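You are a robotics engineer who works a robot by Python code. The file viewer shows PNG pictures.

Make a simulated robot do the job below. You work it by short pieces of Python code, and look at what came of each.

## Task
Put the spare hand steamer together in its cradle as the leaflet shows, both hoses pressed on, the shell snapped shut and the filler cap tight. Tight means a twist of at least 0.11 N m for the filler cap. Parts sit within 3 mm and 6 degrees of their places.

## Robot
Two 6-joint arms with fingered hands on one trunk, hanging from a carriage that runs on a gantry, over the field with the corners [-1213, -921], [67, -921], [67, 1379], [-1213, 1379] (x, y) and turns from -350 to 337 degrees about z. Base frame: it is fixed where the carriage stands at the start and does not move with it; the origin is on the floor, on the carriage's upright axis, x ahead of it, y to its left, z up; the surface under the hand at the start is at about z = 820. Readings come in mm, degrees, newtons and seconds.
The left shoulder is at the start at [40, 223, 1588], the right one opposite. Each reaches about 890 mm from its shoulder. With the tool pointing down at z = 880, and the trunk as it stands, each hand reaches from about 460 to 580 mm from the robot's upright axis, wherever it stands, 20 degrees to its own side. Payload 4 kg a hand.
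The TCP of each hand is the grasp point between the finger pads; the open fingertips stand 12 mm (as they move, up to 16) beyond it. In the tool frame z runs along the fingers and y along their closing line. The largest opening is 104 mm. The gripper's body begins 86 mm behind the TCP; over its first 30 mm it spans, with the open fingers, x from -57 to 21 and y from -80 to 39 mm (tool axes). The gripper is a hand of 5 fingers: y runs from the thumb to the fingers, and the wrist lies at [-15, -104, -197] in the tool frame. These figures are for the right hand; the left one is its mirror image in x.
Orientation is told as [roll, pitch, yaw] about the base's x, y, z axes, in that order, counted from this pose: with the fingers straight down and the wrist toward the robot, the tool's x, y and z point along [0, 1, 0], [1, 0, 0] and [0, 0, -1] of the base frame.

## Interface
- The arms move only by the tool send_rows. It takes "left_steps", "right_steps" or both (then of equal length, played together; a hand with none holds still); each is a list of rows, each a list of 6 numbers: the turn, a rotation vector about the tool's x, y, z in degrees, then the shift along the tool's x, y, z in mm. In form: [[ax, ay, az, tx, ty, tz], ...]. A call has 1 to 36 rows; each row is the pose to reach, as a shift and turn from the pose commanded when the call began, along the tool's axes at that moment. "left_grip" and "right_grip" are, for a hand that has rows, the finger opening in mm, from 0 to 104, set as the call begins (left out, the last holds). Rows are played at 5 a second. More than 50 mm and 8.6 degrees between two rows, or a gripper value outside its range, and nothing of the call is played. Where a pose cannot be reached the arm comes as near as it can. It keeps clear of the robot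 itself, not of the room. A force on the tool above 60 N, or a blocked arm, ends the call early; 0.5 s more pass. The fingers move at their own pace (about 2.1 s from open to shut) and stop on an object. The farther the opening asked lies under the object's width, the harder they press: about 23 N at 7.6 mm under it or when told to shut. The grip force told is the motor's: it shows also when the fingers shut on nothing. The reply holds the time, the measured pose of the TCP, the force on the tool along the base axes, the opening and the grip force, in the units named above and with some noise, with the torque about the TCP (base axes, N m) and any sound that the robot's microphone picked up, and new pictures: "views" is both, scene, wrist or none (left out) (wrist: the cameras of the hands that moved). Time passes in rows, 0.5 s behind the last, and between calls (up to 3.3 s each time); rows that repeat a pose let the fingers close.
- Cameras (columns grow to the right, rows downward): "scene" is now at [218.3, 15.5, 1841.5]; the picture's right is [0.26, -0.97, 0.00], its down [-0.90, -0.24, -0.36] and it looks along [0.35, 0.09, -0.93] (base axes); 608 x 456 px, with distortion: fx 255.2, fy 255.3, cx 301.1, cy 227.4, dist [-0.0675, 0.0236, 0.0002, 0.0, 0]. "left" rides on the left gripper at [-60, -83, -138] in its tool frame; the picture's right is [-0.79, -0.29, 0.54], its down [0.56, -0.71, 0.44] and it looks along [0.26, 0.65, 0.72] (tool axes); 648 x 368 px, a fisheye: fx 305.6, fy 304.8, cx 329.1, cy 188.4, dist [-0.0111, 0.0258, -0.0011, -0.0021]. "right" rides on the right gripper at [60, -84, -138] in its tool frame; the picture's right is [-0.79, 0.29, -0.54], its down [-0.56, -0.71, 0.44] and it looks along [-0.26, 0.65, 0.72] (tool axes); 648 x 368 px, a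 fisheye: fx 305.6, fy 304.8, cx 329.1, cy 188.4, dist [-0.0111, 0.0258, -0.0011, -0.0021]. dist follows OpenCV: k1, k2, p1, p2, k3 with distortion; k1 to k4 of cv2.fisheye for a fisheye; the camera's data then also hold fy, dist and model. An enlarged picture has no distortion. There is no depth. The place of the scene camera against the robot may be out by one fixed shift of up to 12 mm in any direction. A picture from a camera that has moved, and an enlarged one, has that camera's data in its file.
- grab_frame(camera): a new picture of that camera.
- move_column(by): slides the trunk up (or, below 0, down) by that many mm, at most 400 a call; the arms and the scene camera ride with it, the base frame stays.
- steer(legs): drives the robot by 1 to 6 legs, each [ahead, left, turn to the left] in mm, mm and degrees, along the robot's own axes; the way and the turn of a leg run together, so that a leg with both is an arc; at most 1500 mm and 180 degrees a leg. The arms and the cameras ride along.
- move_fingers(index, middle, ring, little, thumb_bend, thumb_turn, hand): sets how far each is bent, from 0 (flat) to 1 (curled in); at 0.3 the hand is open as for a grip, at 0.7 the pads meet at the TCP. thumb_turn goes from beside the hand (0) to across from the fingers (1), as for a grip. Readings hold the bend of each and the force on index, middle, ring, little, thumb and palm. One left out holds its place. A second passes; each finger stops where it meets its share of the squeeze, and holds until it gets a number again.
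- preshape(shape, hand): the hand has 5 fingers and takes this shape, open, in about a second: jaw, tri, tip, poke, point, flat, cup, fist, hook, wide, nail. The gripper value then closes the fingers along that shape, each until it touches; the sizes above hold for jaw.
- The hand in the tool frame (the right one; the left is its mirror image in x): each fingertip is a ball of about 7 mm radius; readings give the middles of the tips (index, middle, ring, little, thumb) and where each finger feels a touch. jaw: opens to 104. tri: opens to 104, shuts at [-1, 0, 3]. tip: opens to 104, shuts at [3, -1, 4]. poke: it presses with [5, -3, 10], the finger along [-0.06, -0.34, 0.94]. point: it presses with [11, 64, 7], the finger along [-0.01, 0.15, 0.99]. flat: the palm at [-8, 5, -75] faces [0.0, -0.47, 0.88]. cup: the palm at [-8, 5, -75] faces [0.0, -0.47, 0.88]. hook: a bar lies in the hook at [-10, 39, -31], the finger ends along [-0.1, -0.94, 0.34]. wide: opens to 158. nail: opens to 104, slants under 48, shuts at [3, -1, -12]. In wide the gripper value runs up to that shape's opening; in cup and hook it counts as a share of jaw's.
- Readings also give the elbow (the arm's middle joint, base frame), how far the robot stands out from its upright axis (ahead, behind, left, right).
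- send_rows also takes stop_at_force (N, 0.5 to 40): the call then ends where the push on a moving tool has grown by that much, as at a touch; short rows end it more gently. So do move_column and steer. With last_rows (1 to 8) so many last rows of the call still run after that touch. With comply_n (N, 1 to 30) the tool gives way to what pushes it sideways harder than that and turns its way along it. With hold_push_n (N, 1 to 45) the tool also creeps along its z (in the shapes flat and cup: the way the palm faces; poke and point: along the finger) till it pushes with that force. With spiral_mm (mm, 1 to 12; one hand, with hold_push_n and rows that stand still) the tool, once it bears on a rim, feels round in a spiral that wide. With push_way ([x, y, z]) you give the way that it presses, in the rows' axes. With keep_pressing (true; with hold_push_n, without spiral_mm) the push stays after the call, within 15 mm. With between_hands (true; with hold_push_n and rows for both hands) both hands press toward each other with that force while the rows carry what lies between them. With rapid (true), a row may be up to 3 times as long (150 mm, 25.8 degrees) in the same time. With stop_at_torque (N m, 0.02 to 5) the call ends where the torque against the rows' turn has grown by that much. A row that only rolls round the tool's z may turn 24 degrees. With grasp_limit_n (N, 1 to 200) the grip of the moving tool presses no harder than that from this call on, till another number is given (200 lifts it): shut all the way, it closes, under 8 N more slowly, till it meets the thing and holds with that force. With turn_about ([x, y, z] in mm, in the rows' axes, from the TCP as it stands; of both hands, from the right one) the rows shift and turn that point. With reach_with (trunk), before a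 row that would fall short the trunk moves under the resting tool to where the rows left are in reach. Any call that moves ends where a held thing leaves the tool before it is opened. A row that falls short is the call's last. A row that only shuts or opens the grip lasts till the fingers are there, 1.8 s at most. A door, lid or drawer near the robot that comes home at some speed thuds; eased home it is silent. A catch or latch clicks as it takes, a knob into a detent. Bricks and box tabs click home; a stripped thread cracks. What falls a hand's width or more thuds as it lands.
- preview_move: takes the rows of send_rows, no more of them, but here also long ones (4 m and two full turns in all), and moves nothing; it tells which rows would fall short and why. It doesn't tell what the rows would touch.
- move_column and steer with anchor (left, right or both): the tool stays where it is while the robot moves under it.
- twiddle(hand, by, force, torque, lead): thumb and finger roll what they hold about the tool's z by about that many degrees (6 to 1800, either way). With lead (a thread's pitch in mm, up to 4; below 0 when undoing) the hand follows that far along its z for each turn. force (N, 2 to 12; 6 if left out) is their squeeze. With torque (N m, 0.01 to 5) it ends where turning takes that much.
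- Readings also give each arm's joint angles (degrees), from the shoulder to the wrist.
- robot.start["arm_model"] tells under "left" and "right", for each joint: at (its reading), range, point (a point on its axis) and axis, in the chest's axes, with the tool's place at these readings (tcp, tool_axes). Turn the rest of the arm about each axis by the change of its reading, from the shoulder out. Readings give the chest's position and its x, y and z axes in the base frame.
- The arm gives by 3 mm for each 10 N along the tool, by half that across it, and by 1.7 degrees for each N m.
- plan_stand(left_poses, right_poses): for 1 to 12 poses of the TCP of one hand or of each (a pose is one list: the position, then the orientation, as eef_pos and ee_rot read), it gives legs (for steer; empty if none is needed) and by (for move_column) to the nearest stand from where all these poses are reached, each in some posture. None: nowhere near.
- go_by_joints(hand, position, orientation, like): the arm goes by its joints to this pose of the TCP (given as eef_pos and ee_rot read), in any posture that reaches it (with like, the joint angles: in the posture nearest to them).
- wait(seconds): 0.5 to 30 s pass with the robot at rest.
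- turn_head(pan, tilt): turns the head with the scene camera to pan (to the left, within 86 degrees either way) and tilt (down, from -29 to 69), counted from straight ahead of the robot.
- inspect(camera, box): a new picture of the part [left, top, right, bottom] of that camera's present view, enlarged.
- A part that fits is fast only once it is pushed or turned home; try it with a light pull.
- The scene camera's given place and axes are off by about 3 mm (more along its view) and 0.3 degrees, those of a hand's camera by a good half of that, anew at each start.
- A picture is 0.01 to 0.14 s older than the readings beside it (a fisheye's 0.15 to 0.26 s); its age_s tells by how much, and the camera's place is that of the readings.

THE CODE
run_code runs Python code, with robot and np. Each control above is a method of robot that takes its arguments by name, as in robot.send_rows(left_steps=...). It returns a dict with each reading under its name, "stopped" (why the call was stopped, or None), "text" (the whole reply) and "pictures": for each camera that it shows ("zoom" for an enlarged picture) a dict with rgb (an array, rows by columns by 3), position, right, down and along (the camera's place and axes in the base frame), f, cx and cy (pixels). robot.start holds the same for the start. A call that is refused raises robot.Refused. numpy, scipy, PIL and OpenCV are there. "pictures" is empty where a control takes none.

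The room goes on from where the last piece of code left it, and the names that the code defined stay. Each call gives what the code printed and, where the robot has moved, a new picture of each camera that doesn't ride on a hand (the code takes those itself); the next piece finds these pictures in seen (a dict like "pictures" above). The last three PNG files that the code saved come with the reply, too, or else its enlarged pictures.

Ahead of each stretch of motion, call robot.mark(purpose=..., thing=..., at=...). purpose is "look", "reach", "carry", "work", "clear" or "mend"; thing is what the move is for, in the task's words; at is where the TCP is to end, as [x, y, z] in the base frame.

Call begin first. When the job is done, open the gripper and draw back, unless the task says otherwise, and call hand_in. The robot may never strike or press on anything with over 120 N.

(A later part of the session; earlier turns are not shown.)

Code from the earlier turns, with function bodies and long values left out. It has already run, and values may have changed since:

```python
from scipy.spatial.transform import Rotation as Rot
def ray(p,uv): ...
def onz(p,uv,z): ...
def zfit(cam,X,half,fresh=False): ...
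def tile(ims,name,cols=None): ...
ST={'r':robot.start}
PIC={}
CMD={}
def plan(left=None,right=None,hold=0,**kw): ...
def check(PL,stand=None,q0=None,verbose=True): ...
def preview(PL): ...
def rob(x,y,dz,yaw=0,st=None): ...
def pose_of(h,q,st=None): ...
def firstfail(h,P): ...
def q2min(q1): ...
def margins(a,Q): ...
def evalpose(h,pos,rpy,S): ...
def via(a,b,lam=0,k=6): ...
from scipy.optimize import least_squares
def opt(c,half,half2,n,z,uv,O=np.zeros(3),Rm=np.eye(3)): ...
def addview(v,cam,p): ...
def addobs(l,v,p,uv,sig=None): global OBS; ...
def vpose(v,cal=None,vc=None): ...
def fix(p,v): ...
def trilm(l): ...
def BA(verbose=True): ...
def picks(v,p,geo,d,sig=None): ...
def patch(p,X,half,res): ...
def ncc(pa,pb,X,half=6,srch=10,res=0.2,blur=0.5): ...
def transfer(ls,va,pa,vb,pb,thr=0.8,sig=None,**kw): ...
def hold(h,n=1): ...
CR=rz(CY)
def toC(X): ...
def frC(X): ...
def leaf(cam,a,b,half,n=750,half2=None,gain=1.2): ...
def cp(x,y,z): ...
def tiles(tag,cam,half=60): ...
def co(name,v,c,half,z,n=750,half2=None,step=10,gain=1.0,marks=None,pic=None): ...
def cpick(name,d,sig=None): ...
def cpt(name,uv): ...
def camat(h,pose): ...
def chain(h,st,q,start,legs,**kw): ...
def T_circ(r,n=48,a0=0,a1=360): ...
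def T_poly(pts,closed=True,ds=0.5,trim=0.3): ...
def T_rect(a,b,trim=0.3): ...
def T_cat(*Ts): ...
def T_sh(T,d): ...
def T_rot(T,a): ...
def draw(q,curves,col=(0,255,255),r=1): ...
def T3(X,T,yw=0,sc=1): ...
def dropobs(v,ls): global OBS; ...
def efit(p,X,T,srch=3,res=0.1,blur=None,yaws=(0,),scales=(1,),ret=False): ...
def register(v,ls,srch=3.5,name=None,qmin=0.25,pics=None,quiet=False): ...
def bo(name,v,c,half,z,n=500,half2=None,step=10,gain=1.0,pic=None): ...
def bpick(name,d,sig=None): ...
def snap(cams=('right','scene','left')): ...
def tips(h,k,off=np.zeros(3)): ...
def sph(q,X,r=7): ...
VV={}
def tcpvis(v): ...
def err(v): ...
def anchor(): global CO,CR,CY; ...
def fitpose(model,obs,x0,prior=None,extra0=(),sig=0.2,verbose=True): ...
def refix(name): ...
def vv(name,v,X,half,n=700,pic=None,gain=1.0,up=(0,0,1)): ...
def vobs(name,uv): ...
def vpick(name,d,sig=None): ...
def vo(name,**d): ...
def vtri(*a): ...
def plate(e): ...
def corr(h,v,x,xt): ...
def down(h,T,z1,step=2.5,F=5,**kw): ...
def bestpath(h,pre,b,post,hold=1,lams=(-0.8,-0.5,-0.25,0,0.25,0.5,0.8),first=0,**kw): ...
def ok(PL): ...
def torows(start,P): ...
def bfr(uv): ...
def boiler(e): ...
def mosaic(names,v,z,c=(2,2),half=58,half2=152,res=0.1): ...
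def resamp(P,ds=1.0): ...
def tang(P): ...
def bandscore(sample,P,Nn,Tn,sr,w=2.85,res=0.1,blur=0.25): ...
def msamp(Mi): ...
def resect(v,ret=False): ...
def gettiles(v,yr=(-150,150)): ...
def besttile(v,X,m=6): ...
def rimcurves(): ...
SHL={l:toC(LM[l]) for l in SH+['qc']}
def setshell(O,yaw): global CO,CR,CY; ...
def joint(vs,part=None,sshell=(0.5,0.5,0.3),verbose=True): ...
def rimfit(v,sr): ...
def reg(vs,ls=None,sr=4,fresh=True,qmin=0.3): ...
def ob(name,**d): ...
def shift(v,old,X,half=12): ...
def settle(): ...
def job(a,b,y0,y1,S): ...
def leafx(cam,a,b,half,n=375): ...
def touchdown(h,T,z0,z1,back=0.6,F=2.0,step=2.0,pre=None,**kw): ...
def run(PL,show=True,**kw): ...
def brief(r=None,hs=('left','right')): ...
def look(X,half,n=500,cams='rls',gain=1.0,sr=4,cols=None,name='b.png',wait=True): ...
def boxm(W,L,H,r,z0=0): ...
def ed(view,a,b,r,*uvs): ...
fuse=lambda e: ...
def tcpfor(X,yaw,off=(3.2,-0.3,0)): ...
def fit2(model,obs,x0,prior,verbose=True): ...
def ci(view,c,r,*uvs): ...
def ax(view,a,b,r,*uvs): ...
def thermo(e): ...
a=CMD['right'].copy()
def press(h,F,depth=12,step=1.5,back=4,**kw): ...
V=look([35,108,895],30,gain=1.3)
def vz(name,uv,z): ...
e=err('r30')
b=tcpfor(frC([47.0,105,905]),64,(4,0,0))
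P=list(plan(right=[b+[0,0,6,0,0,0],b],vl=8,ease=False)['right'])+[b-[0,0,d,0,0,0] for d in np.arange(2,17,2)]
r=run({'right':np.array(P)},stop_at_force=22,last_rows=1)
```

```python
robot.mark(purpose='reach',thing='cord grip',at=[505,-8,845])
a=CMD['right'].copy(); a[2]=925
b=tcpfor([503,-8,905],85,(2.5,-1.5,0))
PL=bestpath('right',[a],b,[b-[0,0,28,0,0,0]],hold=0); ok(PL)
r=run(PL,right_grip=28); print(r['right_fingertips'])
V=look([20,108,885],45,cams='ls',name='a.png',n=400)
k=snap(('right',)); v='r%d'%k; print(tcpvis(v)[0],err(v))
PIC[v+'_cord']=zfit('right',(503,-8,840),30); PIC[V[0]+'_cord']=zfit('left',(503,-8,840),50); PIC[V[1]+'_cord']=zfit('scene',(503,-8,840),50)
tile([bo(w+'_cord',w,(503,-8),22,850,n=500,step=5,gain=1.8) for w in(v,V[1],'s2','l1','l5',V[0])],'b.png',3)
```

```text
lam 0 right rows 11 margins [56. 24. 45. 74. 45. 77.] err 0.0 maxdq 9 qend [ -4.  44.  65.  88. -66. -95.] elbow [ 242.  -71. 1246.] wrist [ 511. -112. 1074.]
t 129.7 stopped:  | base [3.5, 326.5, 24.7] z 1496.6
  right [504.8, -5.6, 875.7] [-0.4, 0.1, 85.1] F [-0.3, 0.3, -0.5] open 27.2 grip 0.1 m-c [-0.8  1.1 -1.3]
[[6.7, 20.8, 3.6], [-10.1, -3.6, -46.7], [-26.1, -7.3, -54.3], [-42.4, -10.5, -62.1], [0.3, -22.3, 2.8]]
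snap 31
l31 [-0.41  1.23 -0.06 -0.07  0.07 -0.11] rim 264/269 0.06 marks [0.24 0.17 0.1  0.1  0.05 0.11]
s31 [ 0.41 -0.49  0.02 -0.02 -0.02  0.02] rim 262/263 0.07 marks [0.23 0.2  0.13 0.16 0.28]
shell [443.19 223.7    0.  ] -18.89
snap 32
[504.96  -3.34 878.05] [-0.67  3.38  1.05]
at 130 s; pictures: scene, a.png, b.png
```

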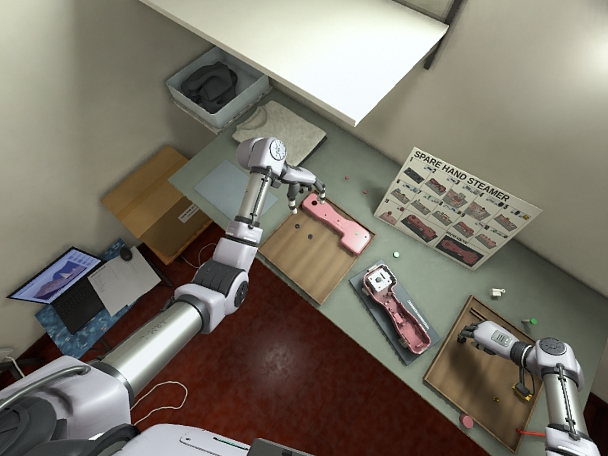

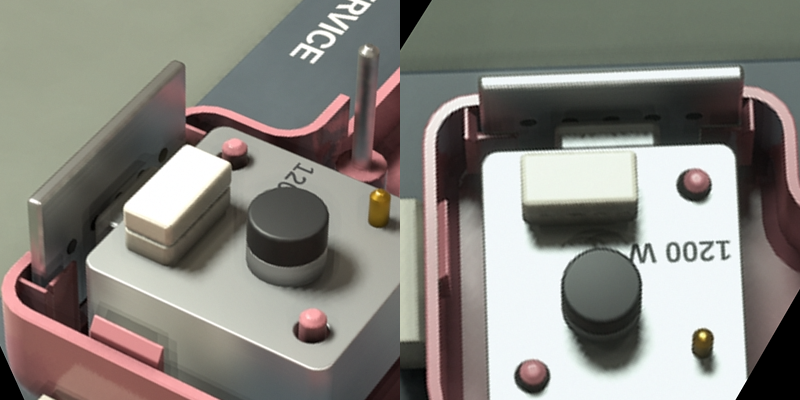

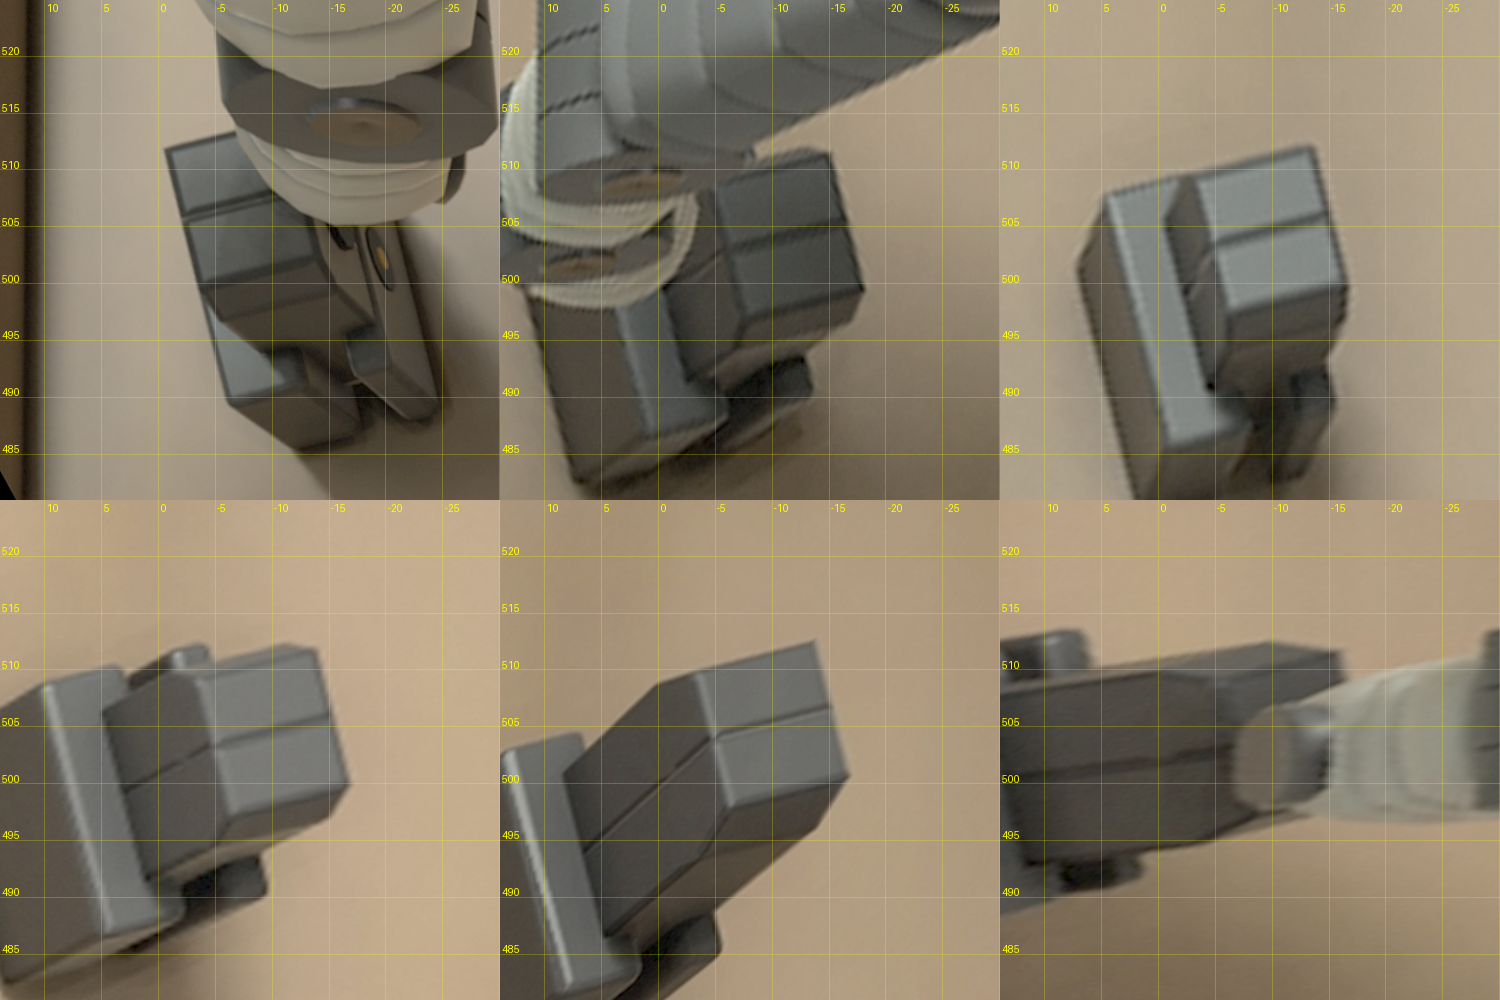

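```python
T=CMD['right']+[3.95,-3.9,-27.5,0,0,1.5]
PL=plan(right=[T+[0,0,14,0,0,0],T],vl=8,va=4); r=run(PL,stop_at_force=3)
r=run(hold('right',1),right_grip=0,grasp_limit_n=16); print(r['right_fingertips'],r['right_finger forces'])
k=snap(('right',)); v='r%d'%k
tile([vv(v+'t',v,tcpvis(v)[0]-[0,0,10],25,n=500,gain=1.8)],'a.png')
```

```text
t 131.9 stopped:  | base [3.5, 326.5, 24.7] z 1496.6
  right [510.2, -8.3, 848.8] [-0.2, -0.1, 86.4] F [-0.7, 0.5, -0.9] open 27.2 grip 0.3 m-c [ 0.6  2.3 -0.7]
t 133.4 stopped:  | base [3.5, 326.5, 24.7] z 1496.6
  right [510.3, -9.9, 849.8] [-0.2, -0.1, 86.4] F [-1.5, 0.4, 3.4] open 8.7 grip 15.7 m-c [0.7 0.7 0.3]
  + right_mean force [-0.37, 0.19, 1.35]
  + right_touch [[3.7, 8.7, 7.5], None, None, None, [-1.1, -4.6, 3.2]]
[[6.2, 10.1, 4.8], [-10.3, -3.6, -52.8], [-26.5, -6.5, -61.2], [-42.4, -10.4, -66.7], [-3.4, -8.1, 1.8]] [17.3, 0.1, 0.1, 0.0, 14.2, 0.0]
snap 33
at 133 s; pictures: scene, a.png
```

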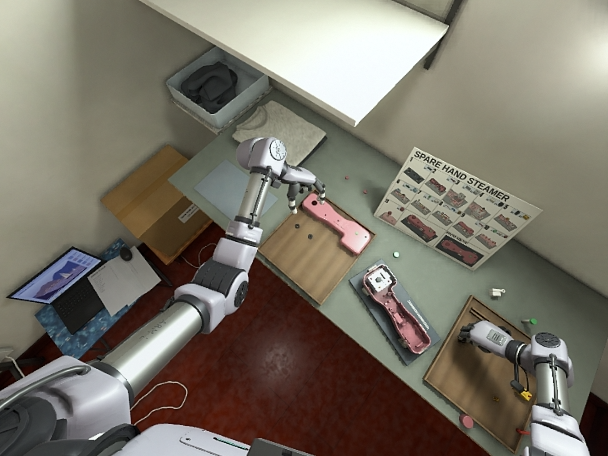

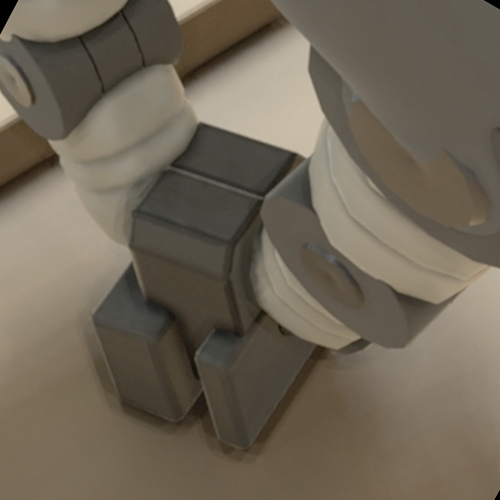

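```python
a=CMD['right'].copy(); a[2]=895
b=tcpfor(frC([-6,-143.5,910]),53,(2.2,0.8,0))
PL=bestpath('right',[a],b,[b-[0,0,9,0,0,0]],hold=0,vl=30); ok(PL)
robot.mark(purpose='carry',thing='cord grip',at=[float(b[0]),float(b[1]),883])
r=run(PL); print(r['right_fingertips'])
V=look([-6,-143.5,884],24,gain=1.7)
```

```text
lam 0 right rows 9 margins [28. 59. 35. 73. 18. 70.] err 0.0 maxdq 14 qend [-38.  36. 109.  48. -33. -29.] elbow [  82. -104. 1259.] wrist [ 341.   -5. 1098.]
t 135.9 stopped:  | base [3.5, 326.5, 24.7] z 1496.6
  right [394.0, 87.7, 899.8] [-0.1, 0.0, 53.2] F [-0.6, -0.1, -0.2] open 7.3 grip 15.9 m-c [ 1.7 -0.2 -1.2]
  + right_touch [[4.7, 5.6, 3.9], None, None, None, [1.3, -5.3, 3.0]]
[[7.1, 9.1, 4.5], [-9.5, -1.8, -59.1], [-27.7, -3.6, -65.1], [-43.0, -6.4, -70.2], [-1.1, -9.1, 2.2]]
snap 34
r34 [-1.54 -0.3  -1.09  0.01  0.09  0.22] rim 214/215 0.06 marks [0.18 0.06 0.02 0.09 1.03 0.35]
l34 [ 0.14  1.38 -0.02 -0.06  0.05 -0.16] rim 260/264 0.06 marks [1.1  0.23 0.16 0.09 0.09 0.1 ]
s34 [ 0.58 -0.48 -0.22 -0.02 -0.03  0.  ] rim 241/242 0.06 marks [0.23 0.17 0.2  0.75]
shell [443.29 223.83   0.  ] -18.95
at 136 s; pictures: scene, b.png
```

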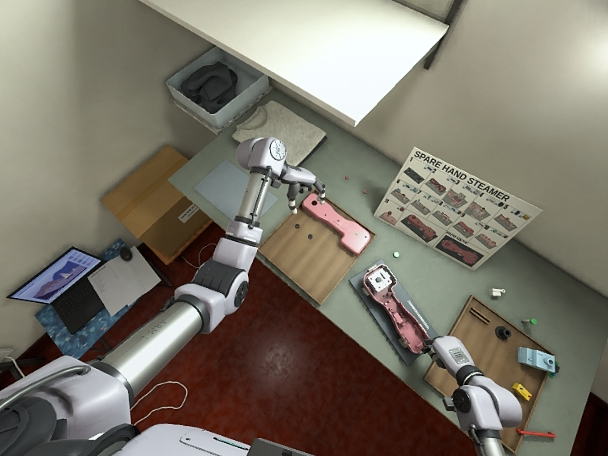

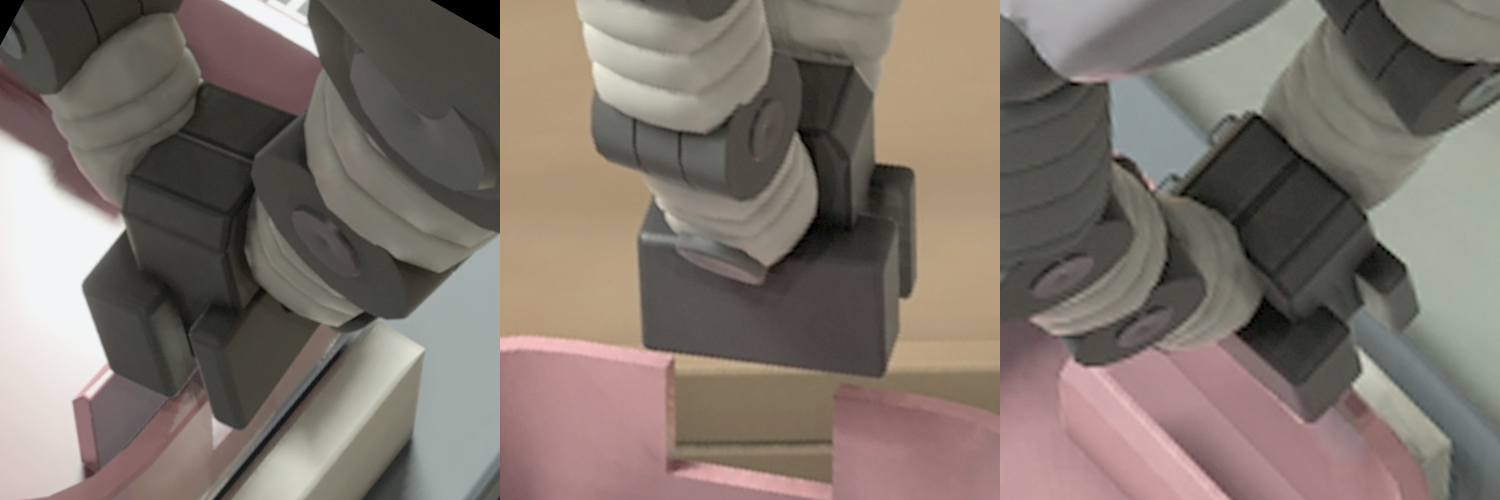

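```python
def cord(e):
    W,g,a,b,H=e; r=0.8; d={'c':(0,0,H/2),'bc':(0,0,0)}
    for pre,y0,L in(('K',g/2+a/2,a),('N',-g/2-b/2,b)):
        for k,v in boxm(W,L,H,r).items(): d[pre+k]=(v[0],v[1]+y0,v[2])
    return d
def axr(view,a,b,*uvs,r=0.8): return ax(view,a,b,r,*uvs)
obs=axr('r34v','KBH0','KBH1',(84,290),(108,362))+axr('r34v','KBH0','KBT0',(115,372),(165,396))+axr('r34v','KBH1','KFH1',(92,272),(122,235))+axr('r34v','KBT0','KFT0',(180,392),(194,374))\
 +axr('r34v','NBH0','NBH1',(191,335),(213,415))+axr('r34v','NBH0','NBT0',(222,423),(236,429))+axr('r34v','NBT0','NFT0',(250,420),(320,332))\
 +axr('l34v','KFH0','KFH1',(139,245),(144,335))+axr('l34v','KBH0','KFH0',(155,348),(375,377))+axr('l34v','KBT0','KBT1',(397,235),(398,330))+axr('l34v','NBT0','NBT1',(415,180),(415,285))+axr('l34v','NBT1','NFT1',(380,165),(405,167))\
 +axr('s34v','KBH0','KFH0',(235,345),(305,418))+axr('s34v','KBH0','KBT0',(320,415),(358,372))+axr('s34v','KBT0','KBT1',(352,340))+axr('s34v','NBH0','NBT0',(403,330),(418,313))+axr('s34v','NBT0','NBT1',(408,275),(418,300))+axr('s34v','NBT1','NFT1',(382,246))
def fitabs(model,obs,x0,prior,tries=12,spread=1.5,seed=0):
    # outside-of-edge rule needs the right side: start from a few places, keep the best
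    rg=np.random.default_rng(seed); best=None
    for t in range(tries):
        xs=np.array(x0,float); xs[:3]+=rg.normal(size=3)*spread*(t>0)
        x,M=fit2(model,obs,xs,prior,False); 
        import io,contextlib
        if best is None or LASTC[0]<best[0]: best=(LASTC[0],x)
    return best[1]
# signed version: each edge knows the centre of its own box
def fit2(model,obs,x0,prior,verbose=True):
    O=[]
    for o in obs:
        p,u=vobs(o[1],o[2]); O.append((o[0],toC(p['position']),CR.T@ray(p,u),0.3 if VV[o[1]][0][0]=='s' else 0.2))
    x0=np.array(x0,float); pr=np.array(prior,float)
    def pts(x): R=Rot.from_euler('xyz',x[3:6],degrees=True).as_matrix(); M={k:(x[:3]+R@np.array(w,float) if np.ndim(w) else w) for k,w in model(x[6:]).items()}; M['_R']=R; return M
    def f(x,raw=False):
        M=pts(x); out=[]; e=[]; val=lambda r: M[r] if isinstance(r,str) else r
        for n,P,d,s in O:
            if isinstance(n,str): r=np.cross(M[n]-P,d)
            elif n[0]=='O':
                C=M[n[1]]; a_=M['_R'][:,2]; Y=P+d*((C-P)@a_)/(d@a_); w=Y-C; L=np.linalg.norm(w); t=np.cross(a_,w/L); nn=np.cross(d,t); nn/=np.linalg.norm(nn)
                r=np.array([(L-val(n[2]))*abs(nn@w/L)])
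            else:
                a,b=M[n[0]],M[n[1]]; nn=np.cross(d,b-a); nn/=np.linalg.norm(nn); dist=(P-a)@nn; rr=val(n[2])
                if not rr: r=np.array([dist])
                elif len(n)>3 and n[0][-1] not in '01': r=np.array([abs(dist)-rr])
                else: r=np.array([-np.sign((M.get(n[0][:-3]+'c',M['c'])-a)@nn)*dist-rr])
            out.append(r/s); e.append(np.linalg.norm(r))
        return np.array(e) if raw else np.r_[np.concatenate(out),(x-x0)/pr]
    s=least_squares(f,x0); x=s.x
    if verbose: print('pose',x.round(2),'\n  sd',np.sqrt(np.diag(np.linalg.inv(s.jac.T@s.jac))).round(2),'\n  res',f(x,True).round(2))
    return x,pts(x)
x,M=fit2(cord,obs,[-6,-143.5,876,0,0,0,24,4,7,3,12.5],[5,5,5,8,8,8,1,1,1,1,1]); print(toC(tcpvis('r34')[0]))
print('notch floor',vtri(('l34v',(168,470)),('l34v',(168,470))) if 0 else '', SHL['cn1'],SHL['cn2'])
p,u=vobs('l34v',(169,469)); d=CR.T@ray(p,u); P=toC(p['position']); print(P+d*(-142.3-P[1])/d[1])
```

```text
pose [  -8.68 -146.98  877.26  -10.61   -0.45    3.31   23.56    4.4     7.84    3.59   13.87] 
  sd [0.11 0.2  0.18 0.88 0.52 0.57 0.17 0.28 0.22 0.26 0.29] 
  res [0.02 0.19 0.   0.01 0.18 0.23 0.04 0.03 0.11 0.12 0.01 0.06 0.19 0.16 0.04 0.02 0.19 0.15 0.14 0.05 0.08 0.21 0.18 0.07 1.02 0.39 0.01 0.27 0.16 0.01 0.1
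 0.16 0.2  0.23]
[  -5.66 -143.85  900.53]
notch floor  [   2.49 -145.15  869.93] [ -14.38 -145.05  870.01]
[   1.88 -142.3   858.59]
at 136 s; pictures: none, as the robot has not moved
```

```python
CORDE=x[6:].copy()
T=corr('right','r34',x,[-5.95,-143.65,872.0,0,0,0]); print(T)
PL=plan(right=T,vl=5,va=3.5); check(PL); ok(PL); r=run(PL)
V=look([-6,-143.5,878],22,gain=1.7)
def wire(M,keys): return [frC(np.linspace(M[a],M[b],14)) for a,b in keys]
```

```text
[394.86  85.8  895.86   4.32  -9.71  49.37]
right rows 6 margins [ 26.  59.  36.  88.   6. 125.] err 0.0 maxdq 7 qend [-40.  41. 104.  76. -21. -47.] elbow [  96. -122. 1277.] wrist [ 329.  -37. 1071.]
t 138.0 stopped:  | base [3.5, 326.5, 24.7] z 1496.6
  right [396.3, 87.1, 895.2] [4.0, -9.8, 49.6] F [-0.3, 0.4, 0.7] open 7.4 grip 16.1 m-c [ 1.4  1.3 -0.7]
  + right_touch [[5.3, 6.4, 3.7], None, None, None, [1.2, -4.9, 2.7]]
snap 35
r35 [-1.01 -1.45 -0.52 -0.02  0.    0.2 ] rim 223/223 0.03 marks [0.17 0.04 0.12 0.05]
l35 [ 0.2   1.56 -0.24 -0.07  0.06 -0.17] rim 259/265 0.06 marks [0.18 0.17 0.02 0.07]
s35 [ 0.41 -0.22  0.17 -0.01 -0.02  0.  ] rim 246/249 0.07 marks [0.17 0.17 0.22 0.57]
shell [443.2  224.12   0.  ] -18.93
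at 138 s; pictures: scene, b.png
```

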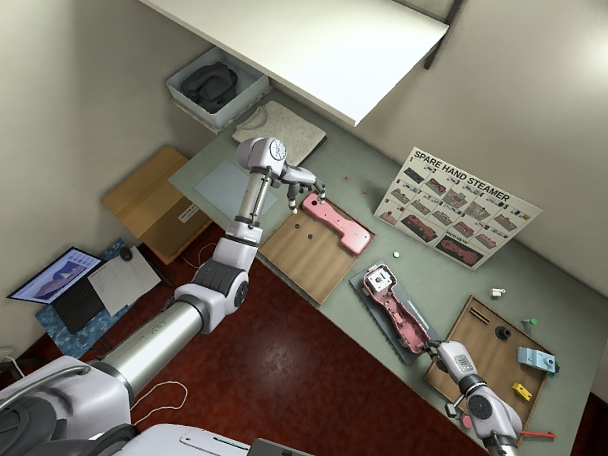

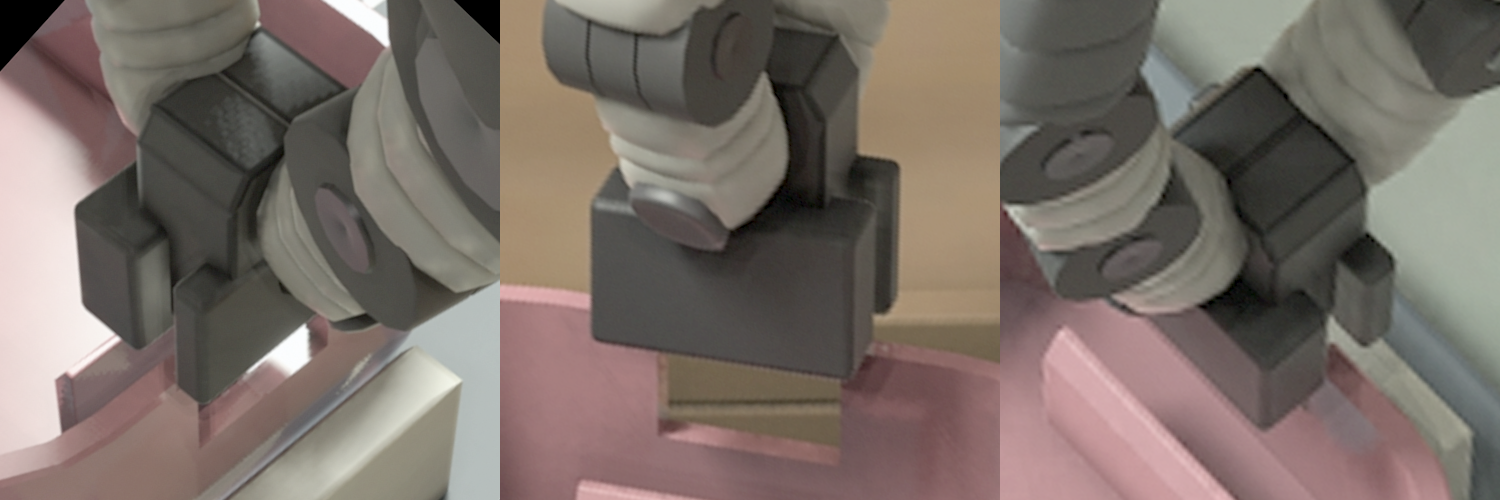

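```python
obs=axr('r35v','KBH0','KBH1',(76,215),(83,295))+axr('r35v','KBH0','KBT0',(90,311),(130,346))+axr('r35v','KBH1','KFH1',(85,198),(130,167))+axr('r35v','KBT0','KFT0',(146,345),(168,328))\
 +axr('r35v','NBH0','NBH1',(174,295),(177,375))+axr('r35v','NBH0','NBT0',(184,390),(197,402))+axr('r35v','NBT0','NFT0',(215,399),(305,324))\
 +axr('l35v','KFH0','KFH1',(91,215),(92,330))+axr('l35v','KBH0','KFH0',(105,343),(340,379))+axr('l35v','KBT0','KBT1',(375,215),(372,335))+axr('l35v','NBT0','NBT1',(399,172),(396,298))+axr('l35v','NBT1','NFT1',(362,155),(390,158))\
 +axr('s35v','KBH0','KFH0',(160,322),(258,424))+axr('s35v','KBH0','KBT0',(275,423),(320,383))+axr('s35v','KBT0','KBT1',(327,350))+axr('s35v','NBH0','NBT0',(372,345),(390,328))+axr('s35v','NBT0','NBT1',(394,270),(393,315))+axr('s35v','NBT1','NFT1',(380,246))
x,M=fit2(cord,obs,np.r_[-6,-143.5,872,0,0,0,CORDE],[5,5,5,8,8,8,.3,.3,.3,.3,.3]); print(toC(tcpvis('r35')[0]))
```

```text
pose [  -6.16 -143.96  871.88    0.24    0.16    0.29   23.72    4.47    7.71    3.7    14.02] 
  sd [0.1  0.18 0.14 0.88 0.51 0.56 0.15 0.19 0.17 0.19 0.2 ] 
  res [0.08 0.06 0.08 0.02 0.18 0.07 0.14 0.13 0.02 0.01 0.06 0.01 0.1  0.06 0.01 0.06 0.19 0.16 0.15 0.03 0.02 0.19 0.09 0.01 0.53 0.37 0.09 0.1  0.37 0.24 0.09
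 0.14 0.17 0.03]
[  -2.99 -145.94  895.83]
at 138 s; pictures: none, as the robot has not moved
```

```python
T=corr('right','r35',x,[-5.97,-143.7,871.3,0.1,0.1,0.1])
P=np.array([T]+[T-[0,0,d,0,0,0] for d in np.arange(1.5,24,2)])
r=run({'right':P},stop_at_force=14); print(r['right_fingertips'])
V=look([-6,-143.5,868],22,gain=1.7); print(toC(tcpvis(V[0])[0]))
```

```text
t 140.8 stopped: stopped in row 9 (right hand): the force on the tool changed by as much as was asked; the commanded pose now l | base [3.5, 326.5, 24.7] z 1496.6
  right [399.0, 85.6, 889.3] [4.1, -9.7, 49.3] F [2.8, -1.5, 6.5] open 8.5 grip 15.9 m-c [0. 0. 0.]
  + right_touch [[4.8, 5.8, 3.7], None, None, None, [2.1, -4.9, 3.4]]
[[7.1, 9.1, 4.5], [-9.5, -1.8, -59.1], [-27.7, -3.6, -65.1], [-43.0, -6.4, -70.2], [0.1, -8.6, 1.5]]
snap 36
r36 [-1.68 -1.75 -0.35 -0.02  0.04  0.15] rim 224/225 0.05 marks [0.15 0.03 0.03 0.06]
l36 [-0.25  1.69 -0.77 -0.05  0.02 -0.08] rim 252/264 0.06 marks [0.18 0.2  0.02 0.06 0.82]
s36 [ 0.59 -0.12  0.05 -0.   -0.03 -0.01] rim 242/246 0.07 marks [0.2  0.16 0.2  0.92]
shell [443.53 224.33   0.  ] -19.08
[   0.89 -144.88  889.84]
at 141 s; pictures: scene, b.png
```

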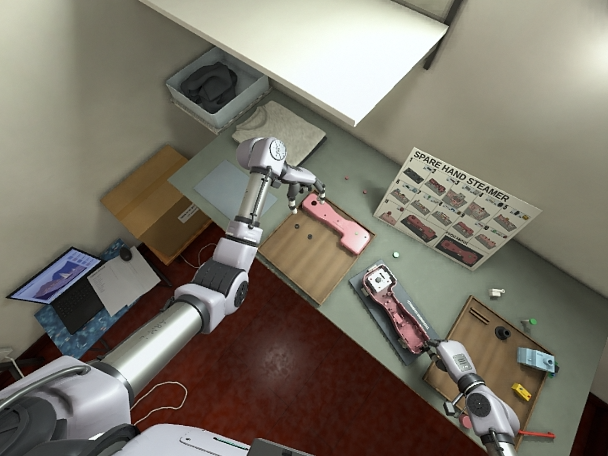

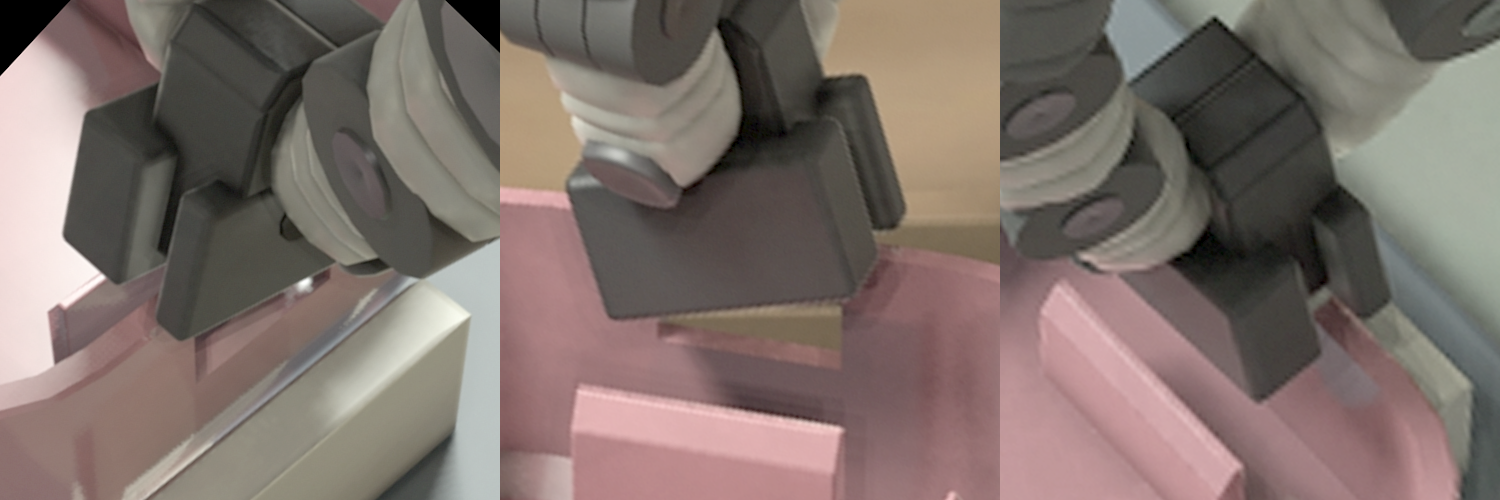

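```python
obs=axr('r36v','KBH0','KBH1',(83,125),(64,225))+axr('r36v','KBH0','KBT0',(72,246),(112,283))+axr('r36v','KBH1','KFH1',(100,106),(150,87))+axr('r36v','KBT0','KFT0',(130,283),(160,268))\
 +axr('r36v','NBH0','NBH1',(180,205),(157,310))+axr('r36v','NBH0','NBT0',(162,326),(176,338))+axr('r36v','NBT0','NFT0',(195,334),(320,270))\
 +axr('l36v','KFH0','KFH1',(69,192),(103,308))+axr('l36v','KBH0','KFH0',(120,319),(340,300))+axr('l36v','KBT0','KBT1',(345,130),(374,240))+axr('l36v','NBT0','NBT1',(372,88),(404,208))+axr('l36v','NBT1','NFT1',(330,77),(358,74))\
 +axr('s36v','KBH0','KFH0',(130,278),(245,395))+axr('s36v','KBH0','KBT0',(268,398),(318,358))+axr('s36v','KBT0','KBT1',(312,318))+axr('s36v','NBH0','NBT0',(372,316),(389,302))+axr('s36v','NBT0','NBT1',(372,215),(390,288))
x,M=fit2(cord,obs,np.r_[-6,-143.5,868,0,15,0,CORDE],[5,5,5,18,18,18,.2,.2,.2,.2,.2]); R=M['_R']
# the core's side face seen by the hand camera
def onplane(name,uv,P0,n):
    p,u=vobs(name,uv); d=CR.T@ray(p,u); P=toC(p['position']); return P+d*((P0-P)@n)/(d@n)
for uv in((340,95),(322,106)): 
    pass
for nm,uv in(('r36v',(165,245)),('r36v',(176,165))): print(R.T@(onplane(nm,uv,x[:3]+R@np.array([0,2.2,0]),R[:,1])-x[:3]))
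print([ (x[:3]+R@np.array([s*8,0,0])).round(2) for s in(-1,1)])
tile([vv('r36w','r36',frC([-10,-143.5,871]),12,n=500,gain=2.0),vv('s36w','s36',frC([-10,-143.5,871]),12,n=500,gain=2.0)],'a.png')
```

```text
pose [  -7.6  -143.3   868.09   -1.01   15.58   -1.56   23.77    4.33    7.91    3.62   14.06] 
  sd [0.1  0.16 0.11 0.77 0.52 0.58 0.14 0.14 0.14 0.15 0.14] 
  res [0.1  0.03 0.06 0.03 0.17 0.04 0.06 0.02 0.06 0.06 0.06 0.09 0.15 0.1  0.02 0.2  0.3  0.07 0.18 0.09 0.01 0.23 0.   0.05 0.75 0.01 0.19 0.15 0.1  0.2  0.16
 0.56 0.18]
[-7.04  2.2   3.12]
[-7.83  2.2  12.34]
[array([ -15.3 , -143.09,  870.23]), array([   0.11, -143.51,  865.94])]
at 141 s; pictures: a.png
```

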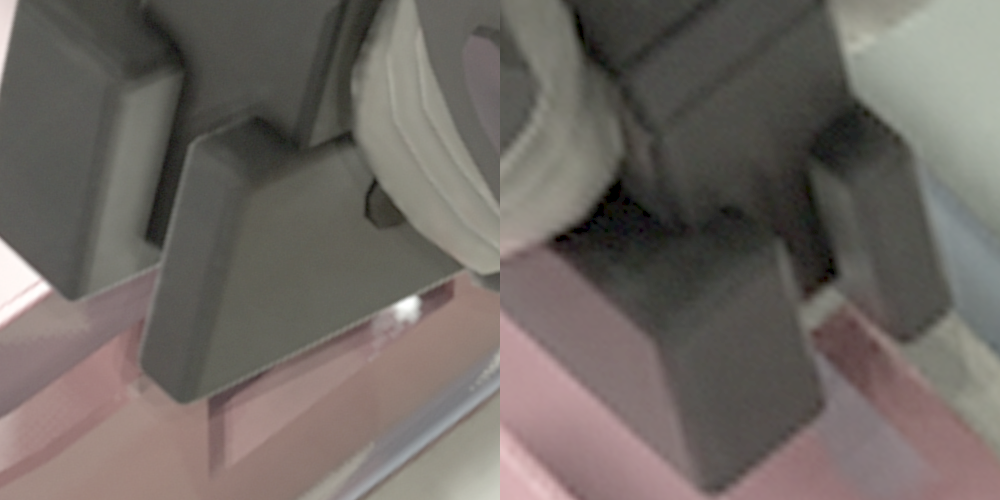

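```python
robot.mark(purpose='mend',thing='cord grip',at=[float(v) for v in CMD['right'][:3]])
T=corr('right','r36',x,[-5.95,-143.9,871.6,0,0,0]); print(T-CMD['right'])
c=CMD['right']+[0,0,2.5,0,0,0]
PL=plan(right=[c,T],vl=3,va=3.5,blend=0); check(PL); ok(PL); r=run(PL)
V=look([-6,-143.5,878],22,gain=1.7)
```

```text
[ -4.48   0.72   4.98 -14.81  -5.93   4.69]
right rows 8 margins [ 23.  58.  39.  87.  -5. 109.] err 0.0 maxdq 4 qend [-43.  35. 105.  75. -10. -63.] elbow [  62. -109. 1271.] wrist [ 286.  -25. 1055.]
t 143.2 stopped:  | base [3.5, 326.5, 24.7] z 1496.4
  right [392.3, 87.3, 892.2] [-10.6, -15.5, 54.0] F [-0.5, 0.2, 1.8] open 7.9 grip 15.9 m-c [-2.2  1.  -2.1]
  + right_touch [[4.6, 5.0, 4.0], None, None, None, [1.7, -4.7, 2.5]]
snap 37
r37 [-1.38 -0.51 -0.33 -0.23  0.02  0.29] rim 216/217 0.04 marks [0.49 0.17 0.07 0.08 0.05]
l37 [ 0.16  1.83 -0.28 -0.02  0.04 -0.16] rim 252/261 0.06 marks [1.03 0.17 0.19 0.06 0.07]
s37 [ 0.53 -0.33 -0.08 -0.01 -0.03 -0.01] rim 250/252 0.09 marks [0.27 0.19 0.16]
shell [443.48 224.06   0.  ] -19.05
at 144 s; pictures: scene, b.png
```

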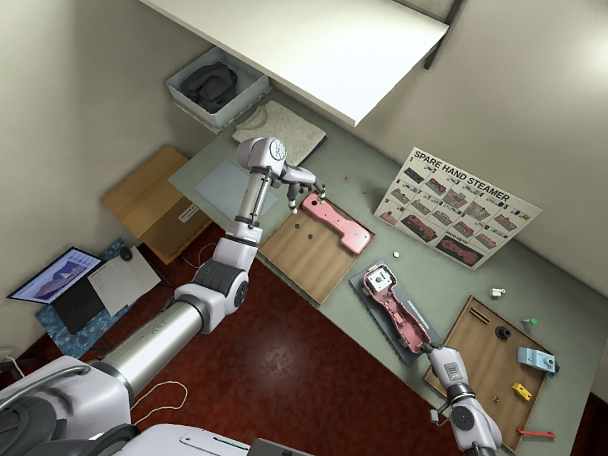

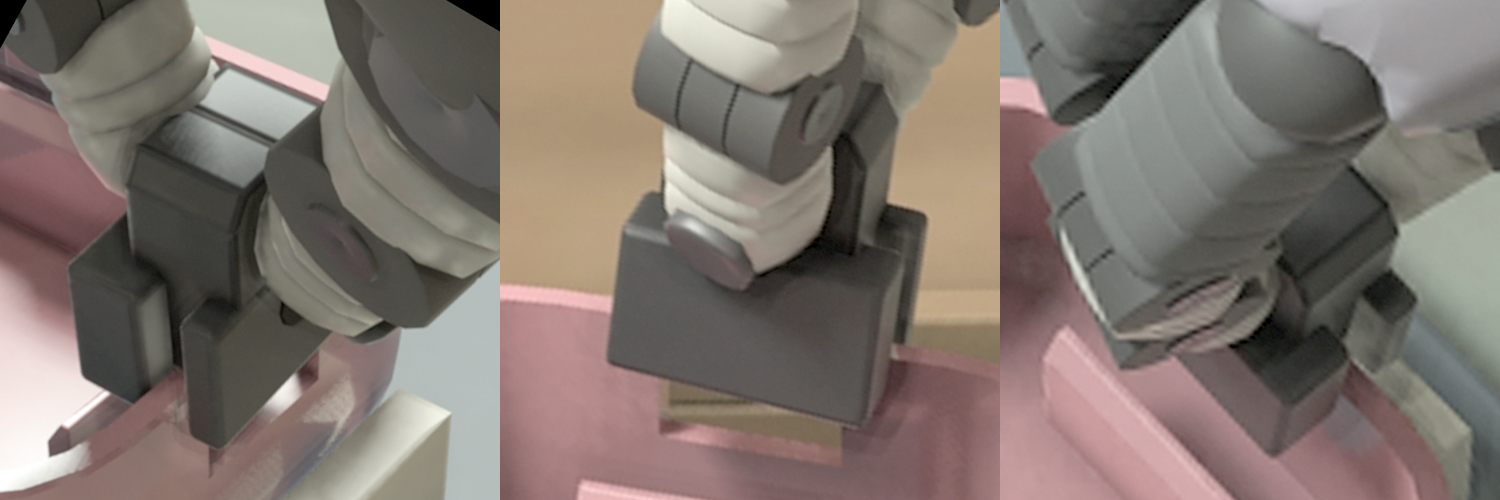

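```python
print(ST['r'].get('right_mean force'))
obs=axr('r37v','KBH0','KBH1',(68,275),(79,362))+axr('r37v','KBH0','KBT0',(88,378),(128,402))+axr('r37v','KBH1','KFH1',(78,256),(122,218))\
 +axr('r37v','NBH0','NBH1',(182,330),(188,425))+axr('r37v','NBH0','NBT0',(196,437),(212,445))+axr('r37v','NBT0','NFT0',(230,441),(325,339))\
 +axr('l37v','KFH0','KFH1',(122,238),(108,350))+axr('l37v','KBH0','KFH0',(120,366),(350,425))+axr('l37v','KBT0','KBT1',(405,265),(388,385))+axr('l37v','NBT0','NBT1',(427,228),(412,332))+axr('l37v','NBT1','NFT1',(392,205),(418,211))\
 +axr('s37v','KBH0','KFH0',(185,365),(265,450))+axr('s37v','KBH0','KBT0',(285,450),(335,408))+axr('s37v','NBH0','NBT0',(378,370),(395,355))+axr('s37v','NBT0','NBT1',(416,310),(402,345))
x,M=fit2(cord,obs,np.r_[-6,-143.5,868,0,-4,0,CORDE],[5,5,5,18,18,18,.2,.2,.2,.2,.2]); R=M['_R']; print(toC(tcpvis('r37')[0]))
print([ (x[:3]+R@np.array([s*7.9,0,3])).round(2) for s in(-1,1)])
```

```text
[-0.39, -0.37, 0.88]
pose [  -7.29 -144.2   868.28    1.59   -6.32    0.69   23.66    4.37    7.89    3.63   13.88] 
  sd [0.1  0.2  0.12 0.93 0.51 0.56 0.13 0.16 0.16 0.16 0.16] 
  res [0.1  0.03 0.2  0.03 0.16 0.   0.07 0.17 0.05 0.09 0.03 0.01 0.04 0.06 0.16 0.21 0.22 0.24 0.08 0.09 0.07 0.03 0.27 0.31 0.07 0.11 0.27 0.33 0.22 0.04]
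[  -6.87 -145.78  892.03]
[array([ -15.47, -144.38,  870.39]), array([   0.23, -144.2 ,  872.13])]
at 144 s; pictures: none, as the robot has not moved
```

```python
T=corr('right','r37',x,[-5.85,-143.85,868.9,0.3,0,0]); print(T-CMD['right'])
PL=plan(right=[CMD['right']+[0,0,1,0,0,0],T],vl=2,va=2.5,blend=0,hold=1)
P=np.r_[PL['right'],[T-[0,0,d,0,0,0] for d in np.arange(1,17,1.3)]]
r=run({'right':P},stop_at_force=3); print(r['right_fingertips'])
V=look([-6,-143.5,870],22,gain=1.7); print(toC(tcpvis(V[0])[0]),ST['r'].get('right_mean force'))
```

```text
[ 4.1  -0.49  0.46  5.76  3.22 -2.16]
t 146.4 stopped: stopped in row 11 (right hand): the force on the tool changed by as much as was asked; the commanded pose now  | base [3.5, 326.5, 24.7] z 1496.4
  right [396.3, 87.7, 890.6] [-5.1, -12.2, 52.1] F [0.0, 0.5, 0.2] open 7.8 grip 15.7 m-c [0. 0. 0.]
  + right_touch [[5.2, 6.0, 4.6], None, None, None, [2.2, -5.3, 2.2]]
[[5.7, 8.8, 3.6], [-9.5, -1.8, -59.1], [-27.7, -3.6, -65.1], [-43.0, -6.4, -70.2], [0.2, -9.9, 2.5]]
snap 38
r38 [-1.66 -0.7  -0.46 -0.07  0.06  0.29] rim 221/222 0.04 marks [0.18 0.06 0.15 0.02]
l38 [ 0.16  1.76 -0.23 -0.02  0.04 -0.16] rim 252/263 0.06 marks [1.05 0.15 0.2  0.02 0.11]
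s38 [ 0.56 -0.38 -0.12 -0.01 -0.03 -0.01] rim 246/249 0.07 marks [0.3  0.12 0.1  0.58]
shell [443.57 224.     0.  ] -18.97
[  -2.98 -145.09  890.8 ] [-0.05, 0.21, 0.84]
at 147 s; pictures: scene, b.png
```

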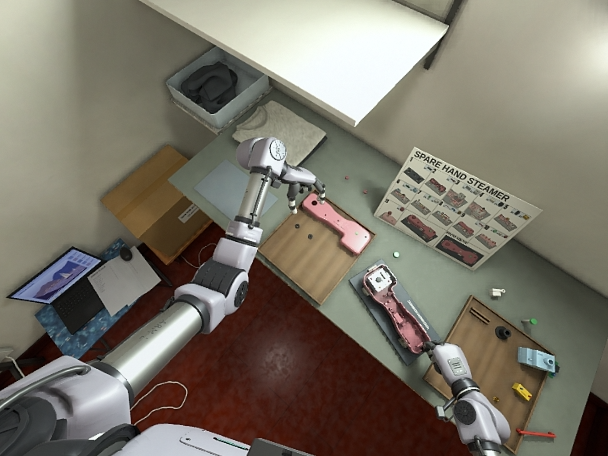

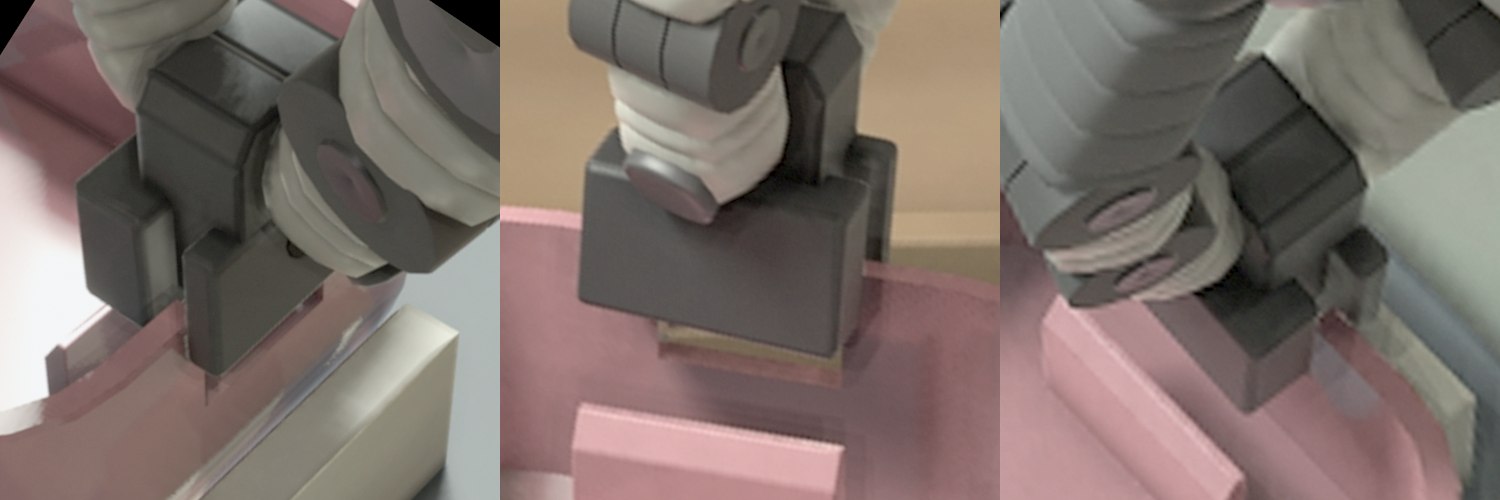

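```python
obs=axr('r38v','KBH0','KBH1',(77,195),(86,280))+axr('r38v','KBH0','KBT0',(95,296),(135,324))+axr('r38v','KBH1','KFH1',(85,176),(130,140))\
 +axr('r38v','NBH0','NBH1',(185,260),(188,350))+axr('r38v','NBH0','NBT0',(196,364),(211,374))+axr('r38v','NBT0','NFT0',(228,371),(325,281))\
 +axr('l38v','KFH0','KFH1',(85,172),(79,290))+axr('l38v','KBH0','KFH0',(92,304),(322,354))+axr('l38v','KBT0','KBT1',(368,195),(360,305))+axr('l38v','NBT0','NBT1',(396,155),(391,255))+axr('l38v','NBT1','NFT1',(362,135),(388,140))\
 +axr('s38v','KBH0','KFH0',(150,310),(238,406))+axr('s38v','KBH0','KBT0',(258,408),(305,368))+axr('s38v','NBT0','NBT1',(387,260),(380,305))
x,M=fit2(cord,obs,np.r_[-6,-143.5,867,0,-2,0,CORDE],[5,5,5,18,18,18,.2,.2,.2,.2,.2]); R=M['_R']
print([ (x[:3]+R@np.array([s*7.9,0,3])).round(2) for s in(-1,1)])
ims=[vv('r38w','r38',frC([-13,-143.5,871]),8,n=500,gain=2.0),vv('s38w','s38',frC([-13,-143.5,871]),10,n=500,gain=2.0)]
tile([draw(q,[frC(np.linspace([-14.38,-145.05,870],[-14.38,-142.2,870],8))],r=2) for q in ims],'a.png')
```

```text
pose [  -5.26 -143.68  866.87    1.19   -2.54   -1.72   23.67    4.42    7.87    3.63   13.86] 
  sd [0.1  0.2  0.12 0.95 0.53 0.58 0.13 0.16 0.16 0.16 0.16] 
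  res [0.07 0.06 0.01 0.05 0.11 0.12 0.06 0.1  0.04 0.06 0.1  0.04 0.02 0.09 0.05 0.01 0.08 0.   0.02 0.17 0.1  0.06 0.07 0.23 0.08 0.22 0.05 0.  ]
[array([ -13.28, -143.51,  869.52]), array([   2.5 , -143.98,  870.22])]
at 147 s; pictures: a.png
```

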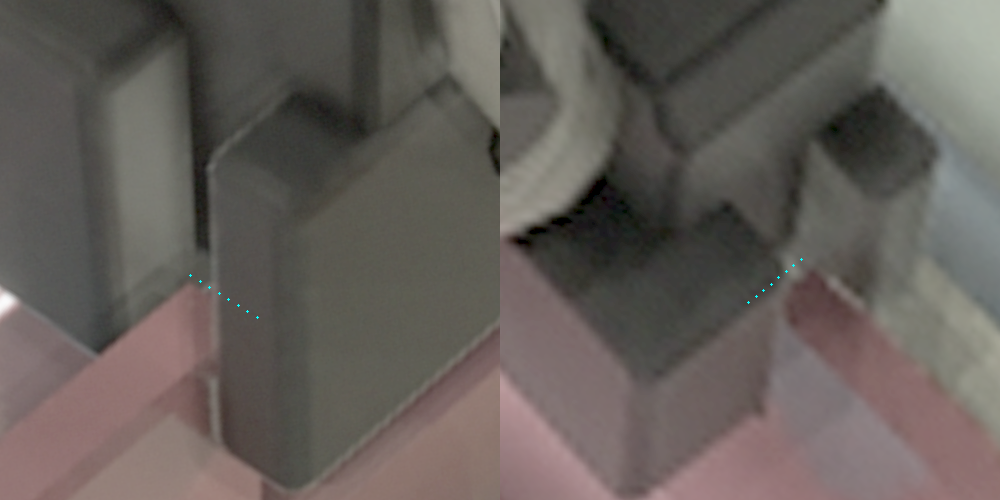

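```python
T=corr('right','r38',x,[-6.1,-143.7,867.3,0.4,0,0]); print(T-CMD['right'])
P=np.r_[[(CMD['right']+T)/2,T,T],[T-[0,0,d,0,0,0] for d in np.arange(1,16,1.3)]]
r=run({'right':P},stop_at_force=3.5); print(r['right_fingertips'])
V=look([-6,-143.5,866],22,gain=1.7); print(toC(tcpvis(V[0])[0]),ST['r'].get('right_mean force'))
```

```text
[0.37 0.28 0.32 2.23 1.52 1.26]
t 148.7 stopped: stopped in row 6 (right hand): the force on the tool changed by as much as was asked; the commanded pose now l | base [3.5, 326.5, 24.7] z 1496.4
  right [396.2, 87.6, 891.5] [-2.9, -11.1, 53.1] F [0.1, 0.0, 0.8] open 7.8 grip 15.8 m-c [0. 0. 0.]
  + right_touch [[5.2, 6.0, 3.6], None, None, None, [1.2, -4.4, 2.6]]
[[5.7, 8.8, 3.6], [-9.5, -1.8, -59.1], [-27.7, -3.6, -65.1], [-43.0, -6.4, -70.2], [-1.3, -10.3, 2.4]]
snap 39
r39 [-1.48  0.06 -0.28  0.06 -0.    0.01] rim 67/119 0.32 marks [0.08 0.8 ]
l39 [-0.14  1.47 -0.3  -0.02  0.05 -0.07] rim 254/263 0.06 marks [0.18 0.18 0.02 0.08 0.38]
s39 [ 0.68 -0.5  -0.08 -0.02 -0.03  0.03] rim 248/250 0.06 marks [0.33 0.13 0.13 0.29]
shell [443.94 223.83   0.  ] -18.86
[  -3.04 -143.38  892.38] [-0.53, -0.44, 1.13]
at 149 s; pictures: scene, b.png
```

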